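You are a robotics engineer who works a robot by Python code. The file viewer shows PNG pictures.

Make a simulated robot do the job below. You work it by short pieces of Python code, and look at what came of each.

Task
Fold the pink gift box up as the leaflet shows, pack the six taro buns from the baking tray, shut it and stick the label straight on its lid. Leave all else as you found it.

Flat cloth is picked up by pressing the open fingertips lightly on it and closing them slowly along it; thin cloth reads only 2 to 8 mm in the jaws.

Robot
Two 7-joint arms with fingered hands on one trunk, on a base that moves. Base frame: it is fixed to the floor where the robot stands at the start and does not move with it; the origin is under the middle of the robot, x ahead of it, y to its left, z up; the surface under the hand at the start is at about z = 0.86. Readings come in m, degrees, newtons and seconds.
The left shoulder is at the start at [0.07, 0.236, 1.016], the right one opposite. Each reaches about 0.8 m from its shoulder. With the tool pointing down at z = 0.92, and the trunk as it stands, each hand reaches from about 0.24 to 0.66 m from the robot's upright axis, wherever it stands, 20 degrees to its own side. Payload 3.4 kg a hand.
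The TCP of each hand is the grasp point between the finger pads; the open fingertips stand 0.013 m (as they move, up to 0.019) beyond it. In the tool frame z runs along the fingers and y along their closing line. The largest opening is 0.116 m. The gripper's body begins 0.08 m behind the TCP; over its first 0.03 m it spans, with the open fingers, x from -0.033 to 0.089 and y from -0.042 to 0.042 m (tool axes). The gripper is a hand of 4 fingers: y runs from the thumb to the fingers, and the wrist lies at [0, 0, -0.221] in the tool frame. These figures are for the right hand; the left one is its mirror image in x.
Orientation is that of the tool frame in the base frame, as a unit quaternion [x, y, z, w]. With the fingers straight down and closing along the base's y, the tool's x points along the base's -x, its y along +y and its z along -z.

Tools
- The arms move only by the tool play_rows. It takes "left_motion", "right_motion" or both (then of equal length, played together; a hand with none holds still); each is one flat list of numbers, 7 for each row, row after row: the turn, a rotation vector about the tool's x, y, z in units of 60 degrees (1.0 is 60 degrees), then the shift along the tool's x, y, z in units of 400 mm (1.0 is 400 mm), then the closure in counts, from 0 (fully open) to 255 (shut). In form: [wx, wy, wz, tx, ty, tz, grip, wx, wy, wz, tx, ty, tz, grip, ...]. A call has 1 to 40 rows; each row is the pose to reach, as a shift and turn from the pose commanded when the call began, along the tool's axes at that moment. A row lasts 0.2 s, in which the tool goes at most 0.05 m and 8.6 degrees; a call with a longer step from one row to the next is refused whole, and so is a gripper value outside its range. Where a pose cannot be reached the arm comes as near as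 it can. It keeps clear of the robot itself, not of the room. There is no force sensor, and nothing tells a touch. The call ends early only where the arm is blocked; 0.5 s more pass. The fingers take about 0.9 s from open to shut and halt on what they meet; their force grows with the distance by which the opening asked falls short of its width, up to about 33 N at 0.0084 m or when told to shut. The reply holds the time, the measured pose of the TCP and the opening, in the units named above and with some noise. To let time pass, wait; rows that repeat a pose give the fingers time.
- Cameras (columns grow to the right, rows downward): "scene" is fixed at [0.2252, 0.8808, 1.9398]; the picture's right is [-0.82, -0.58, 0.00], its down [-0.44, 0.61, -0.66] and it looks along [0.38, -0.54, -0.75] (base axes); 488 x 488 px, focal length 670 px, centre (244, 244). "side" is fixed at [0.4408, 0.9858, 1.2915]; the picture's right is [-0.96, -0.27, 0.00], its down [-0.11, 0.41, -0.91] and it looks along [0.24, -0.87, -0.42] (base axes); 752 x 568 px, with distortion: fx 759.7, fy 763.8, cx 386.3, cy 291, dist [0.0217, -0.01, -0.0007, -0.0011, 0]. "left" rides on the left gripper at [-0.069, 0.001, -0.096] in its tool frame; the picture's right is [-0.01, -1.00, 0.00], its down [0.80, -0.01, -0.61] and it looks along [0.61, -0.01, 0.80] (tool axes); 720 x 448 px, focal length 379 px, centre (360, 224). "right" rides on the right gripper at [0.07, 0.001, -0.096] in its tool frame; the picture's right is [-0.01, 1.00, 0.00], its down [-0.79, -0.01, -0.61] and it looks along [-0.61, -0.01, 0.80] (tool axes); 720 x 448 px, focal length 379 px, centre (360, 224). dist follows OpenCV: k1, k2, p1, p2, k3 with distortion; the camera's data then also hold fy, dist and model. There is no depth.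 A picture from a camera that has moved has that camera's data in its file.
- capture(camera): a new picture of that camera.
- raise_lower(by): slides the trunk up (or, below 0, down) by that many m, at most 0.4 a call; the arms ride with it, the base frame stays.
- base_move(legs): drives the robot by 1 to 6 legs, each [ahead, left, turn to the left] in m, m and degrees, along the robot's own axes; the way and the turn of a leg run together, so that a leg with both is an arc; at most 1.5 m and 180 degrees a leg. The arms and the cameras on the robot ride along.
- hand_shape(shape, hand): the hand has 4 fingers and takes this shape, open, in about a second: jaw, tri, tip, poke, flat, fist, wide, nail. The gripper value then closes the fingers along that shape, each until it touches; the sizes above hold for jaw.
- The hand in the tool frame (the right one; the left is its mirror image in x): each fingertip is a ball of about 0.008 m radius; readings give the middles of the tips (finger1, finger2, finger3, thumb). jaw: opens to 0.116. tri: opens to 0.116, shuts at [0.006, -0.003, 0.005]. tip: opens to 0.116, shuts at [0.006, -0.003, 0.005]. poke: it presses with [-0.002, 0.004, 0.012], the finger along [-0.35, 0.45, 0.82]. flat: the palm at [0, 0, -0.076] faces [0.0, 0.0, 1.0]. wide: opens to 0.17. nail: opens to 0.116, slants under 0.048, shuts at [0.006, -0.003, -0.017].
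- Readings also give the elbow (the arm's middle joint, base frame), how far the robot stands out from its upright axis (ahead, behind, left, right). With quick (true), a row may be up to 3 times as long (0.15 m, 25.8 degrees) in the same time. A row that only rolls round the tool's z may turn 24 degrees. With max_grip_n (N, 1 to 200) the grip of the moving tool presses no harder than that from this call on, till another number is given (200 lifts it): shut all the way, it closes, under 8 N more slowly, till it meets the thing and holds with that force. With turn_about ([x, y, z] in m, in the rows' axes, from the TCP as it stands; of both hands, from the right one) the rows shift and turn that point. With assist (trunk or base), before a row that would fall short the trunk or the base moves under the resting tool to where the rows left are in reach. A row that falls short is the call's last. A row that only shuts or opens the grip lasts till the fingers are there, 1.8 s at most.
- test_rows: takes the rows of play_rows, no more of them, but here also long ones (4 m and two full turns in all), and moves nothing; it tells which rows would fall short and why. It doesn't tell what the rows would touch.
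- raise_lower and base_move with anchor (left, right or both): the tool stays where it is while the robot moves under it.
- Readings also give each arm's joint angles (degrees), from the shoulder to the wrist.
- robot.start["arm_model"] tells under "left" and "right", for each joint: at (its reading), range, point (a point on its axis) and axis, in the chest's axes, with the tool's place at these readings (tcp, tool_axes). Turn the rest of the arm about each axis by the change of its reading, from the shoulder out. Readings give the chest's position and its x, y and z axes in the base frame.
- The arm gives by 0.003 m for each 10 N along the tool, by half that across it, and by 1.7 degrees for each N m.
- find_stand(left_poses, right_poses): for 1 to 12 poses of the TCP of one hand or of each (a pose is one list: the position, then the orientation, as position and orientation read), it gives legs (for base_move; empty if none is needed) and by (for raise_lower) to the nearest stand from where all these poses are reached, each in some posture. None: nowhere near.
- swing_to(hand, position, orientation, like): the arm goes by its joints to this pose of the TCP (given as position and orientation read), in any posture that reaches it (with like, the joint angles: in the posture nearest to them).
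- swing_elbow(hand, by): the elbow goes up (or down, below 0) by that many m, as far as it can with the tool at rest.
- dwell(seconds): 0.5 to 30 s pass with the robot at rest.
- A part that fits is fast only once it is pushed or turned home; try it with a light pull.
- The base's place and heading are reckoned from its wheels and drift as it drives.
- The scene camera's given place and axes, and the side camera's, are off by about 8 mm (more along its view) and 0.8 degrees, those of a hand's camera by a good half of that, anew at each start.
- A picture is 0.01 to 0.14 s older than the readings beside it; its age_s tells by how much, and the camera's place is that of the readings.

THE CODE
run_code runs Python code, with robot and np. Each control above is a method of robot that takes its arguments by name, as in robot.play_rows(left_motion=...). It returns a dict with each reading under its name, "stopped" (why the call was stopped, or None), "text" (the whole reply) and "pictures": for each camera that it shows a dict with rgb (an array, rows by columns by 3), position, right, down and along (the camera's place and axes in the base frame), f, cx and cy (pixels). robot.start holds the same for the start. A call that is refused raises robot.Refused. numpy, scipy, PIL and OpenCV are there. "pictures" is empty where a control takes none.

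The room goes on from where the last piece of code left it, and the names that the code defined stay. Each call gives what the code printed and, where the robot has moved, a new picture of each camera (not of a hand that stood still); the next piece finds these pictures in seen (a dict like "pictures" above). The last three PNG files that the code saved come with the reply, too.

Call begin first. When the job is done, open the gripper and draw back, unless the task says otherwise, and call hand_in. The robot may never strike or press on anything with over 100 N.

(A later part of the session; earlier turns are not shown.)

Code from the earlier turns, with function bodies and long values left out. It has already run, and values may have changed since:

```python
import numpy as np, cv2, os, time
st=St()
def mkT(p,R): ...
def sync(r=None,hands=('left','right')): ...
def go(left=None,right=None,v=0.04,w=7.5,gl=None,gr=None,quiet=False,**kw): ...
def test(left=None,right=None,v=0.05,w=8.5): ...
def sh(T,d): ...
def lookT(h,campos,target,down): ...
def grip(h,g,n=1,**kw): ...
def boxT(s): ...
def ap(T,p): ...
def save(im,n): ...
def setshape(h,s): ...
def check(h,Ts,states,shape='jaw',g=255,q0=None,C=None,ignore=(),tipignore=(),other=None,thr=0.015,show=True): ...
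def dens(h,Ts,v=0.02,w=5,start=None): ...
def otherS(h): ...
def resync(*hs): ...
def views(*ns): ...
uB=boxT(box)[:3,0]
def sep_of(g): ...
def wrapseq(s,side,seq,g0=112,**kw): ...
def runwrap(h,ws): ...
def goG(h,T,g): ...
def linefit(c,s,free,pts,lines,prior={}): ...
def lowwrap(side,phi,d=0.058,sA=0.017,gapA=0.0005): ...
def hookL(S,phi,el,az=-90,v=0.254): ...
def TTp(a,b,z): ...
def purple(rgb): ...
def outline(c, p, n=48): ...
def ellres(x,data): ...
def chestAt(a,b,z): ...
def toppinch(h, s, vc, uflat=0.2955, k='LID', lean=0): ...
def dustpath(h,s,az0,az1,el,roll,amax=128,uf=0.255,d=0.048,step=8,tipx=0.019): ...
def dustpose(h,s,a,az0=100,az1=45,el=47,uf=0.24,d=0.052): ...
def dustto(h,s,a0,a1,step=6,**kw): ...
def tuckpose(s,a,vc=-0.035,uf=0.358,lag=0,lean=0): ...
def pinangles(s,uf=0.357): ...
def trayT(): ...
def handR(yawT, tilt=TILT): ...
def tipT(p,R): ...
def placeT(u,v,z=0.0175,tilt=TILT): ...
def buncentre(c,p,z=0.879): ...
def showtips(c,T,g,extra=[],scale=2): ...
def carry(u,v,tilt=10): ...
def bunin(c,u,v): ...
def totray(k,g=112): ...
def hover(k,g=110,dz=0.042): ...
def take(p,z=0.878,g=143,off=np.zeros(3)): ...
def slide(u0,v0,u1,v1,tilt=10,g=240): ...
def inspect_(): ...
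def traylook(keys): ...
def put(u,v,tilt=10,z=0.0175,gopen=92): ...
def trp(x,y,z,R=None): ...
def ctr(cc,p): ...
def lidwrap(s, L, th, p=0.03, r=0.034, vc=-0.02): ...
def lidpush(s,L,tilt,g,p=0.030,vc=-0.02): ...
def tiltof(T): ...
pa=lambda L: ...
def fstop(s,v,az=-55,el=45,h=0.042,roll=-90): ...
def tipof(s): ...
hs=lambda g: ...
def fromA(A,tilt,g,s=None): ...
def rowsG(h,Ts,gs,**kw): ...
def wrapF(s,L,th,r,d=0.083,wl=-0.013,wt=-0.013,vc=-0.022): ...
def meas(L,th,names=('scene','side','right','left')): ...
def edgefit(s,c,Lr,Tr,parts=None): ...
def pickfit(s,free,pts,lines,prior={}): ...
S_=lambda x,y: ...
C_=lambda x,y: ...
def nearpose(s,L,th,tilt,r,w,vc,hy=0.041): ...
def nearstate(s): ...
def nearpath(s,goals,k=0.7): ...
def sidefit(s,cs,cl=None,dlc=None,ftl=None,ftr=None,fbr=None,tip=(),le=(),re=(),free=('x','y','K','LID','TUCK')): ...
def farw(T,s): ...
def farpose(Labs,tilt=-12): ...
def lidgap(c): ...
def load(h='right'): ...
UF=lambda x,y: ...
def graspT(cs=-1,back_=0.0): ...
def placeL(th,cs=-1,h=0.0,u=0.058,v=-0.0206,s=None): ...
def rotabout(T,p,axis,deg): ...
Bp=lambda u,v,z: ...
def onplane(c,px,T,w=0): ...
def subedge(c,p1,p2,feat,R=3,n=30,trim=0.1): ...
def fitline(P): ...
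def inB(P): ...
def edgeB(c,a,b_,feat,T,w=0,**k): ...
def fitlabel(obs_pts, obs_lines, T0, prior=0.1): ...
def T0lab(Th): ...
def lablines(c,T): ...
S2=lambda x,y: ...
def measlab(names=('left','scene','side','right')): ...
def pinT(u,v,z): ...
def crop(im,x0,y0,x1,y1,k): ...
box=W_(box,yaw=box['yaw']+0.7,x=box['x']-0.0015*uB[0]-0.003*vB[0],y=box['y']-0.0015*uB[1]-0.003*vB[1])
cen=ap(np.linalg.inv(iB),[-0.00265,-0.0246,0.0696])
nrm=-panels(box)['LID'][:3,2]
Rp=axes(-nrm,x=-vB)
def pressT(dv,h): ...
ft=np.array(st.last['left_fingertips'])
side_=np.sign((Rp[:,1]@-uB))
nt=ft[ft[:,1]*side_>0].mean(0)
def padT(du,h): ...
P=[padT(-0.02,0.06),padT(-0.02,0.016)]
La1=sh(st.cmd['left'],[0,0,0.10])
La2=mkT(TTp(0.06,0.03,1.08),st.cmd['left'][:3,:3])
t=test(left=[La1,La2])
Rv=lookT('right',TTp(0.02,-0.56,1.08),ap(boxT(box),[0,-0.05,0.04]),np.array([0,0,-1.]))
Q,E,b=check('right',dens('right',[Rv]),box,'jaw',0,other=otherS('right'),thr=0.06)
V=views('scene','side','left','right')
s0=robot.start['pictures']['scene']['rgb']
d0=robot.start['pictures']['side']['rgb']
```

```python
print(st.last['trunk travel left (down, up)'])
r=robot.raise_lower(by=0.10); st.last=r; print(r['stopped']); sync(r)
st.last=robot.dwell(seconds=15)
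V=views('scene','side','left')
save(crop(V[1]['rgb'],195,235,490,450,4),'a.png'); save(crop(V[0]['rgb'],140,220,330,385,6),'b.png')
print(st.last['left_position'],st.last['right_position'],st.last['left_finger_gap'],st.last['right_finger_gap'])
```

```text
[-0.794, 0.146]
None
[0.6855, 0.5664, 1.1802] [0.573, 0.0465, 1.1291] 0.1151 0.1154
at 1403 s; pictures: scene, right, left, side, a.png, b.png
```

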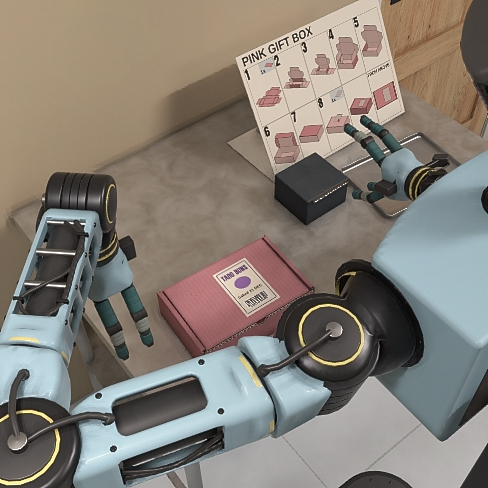

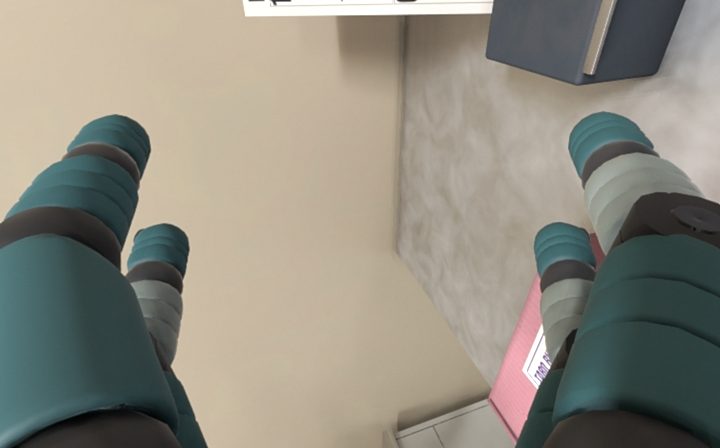

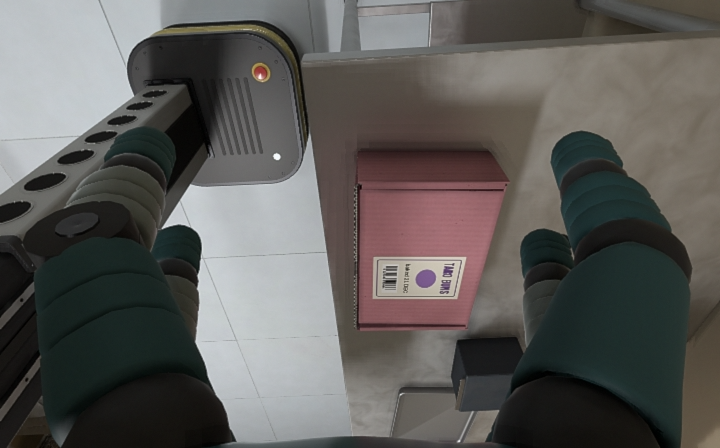

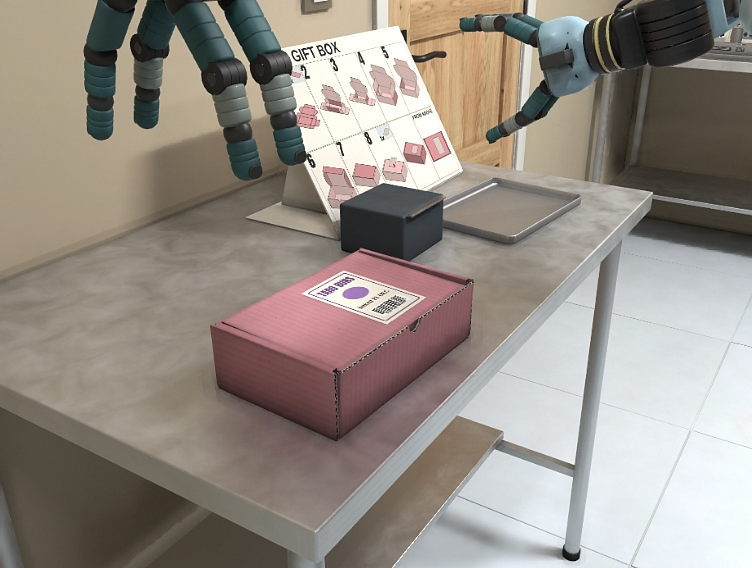

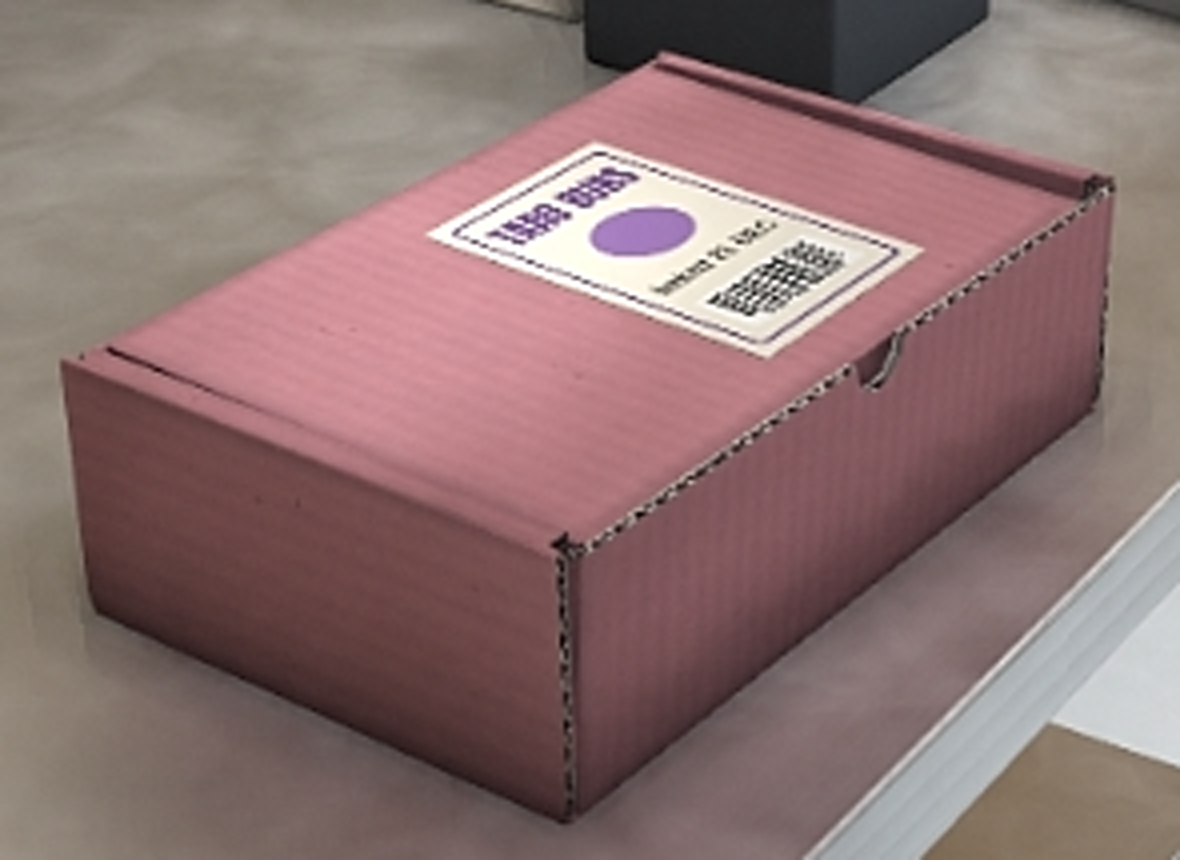

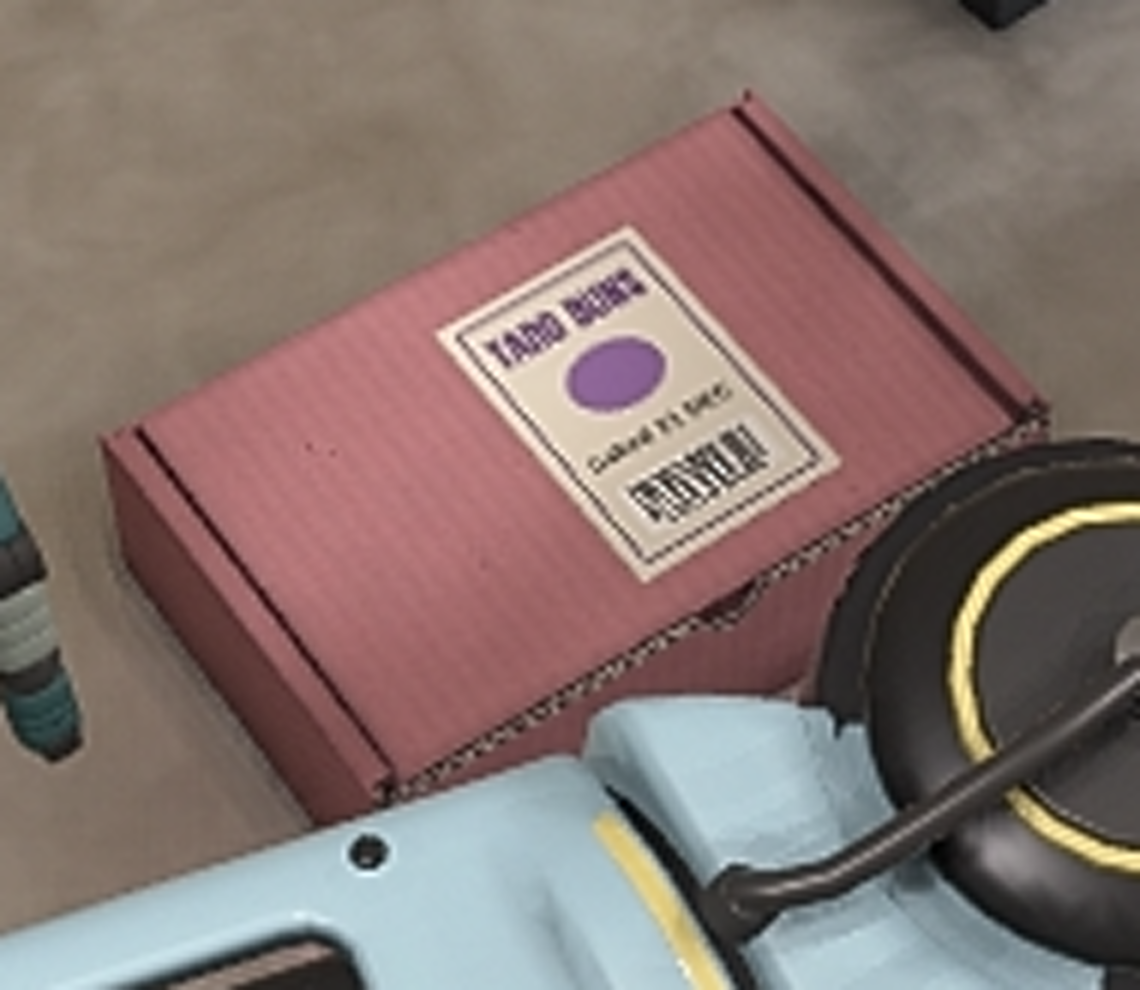

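Request:
hand_in()

```text
Handed in.
```

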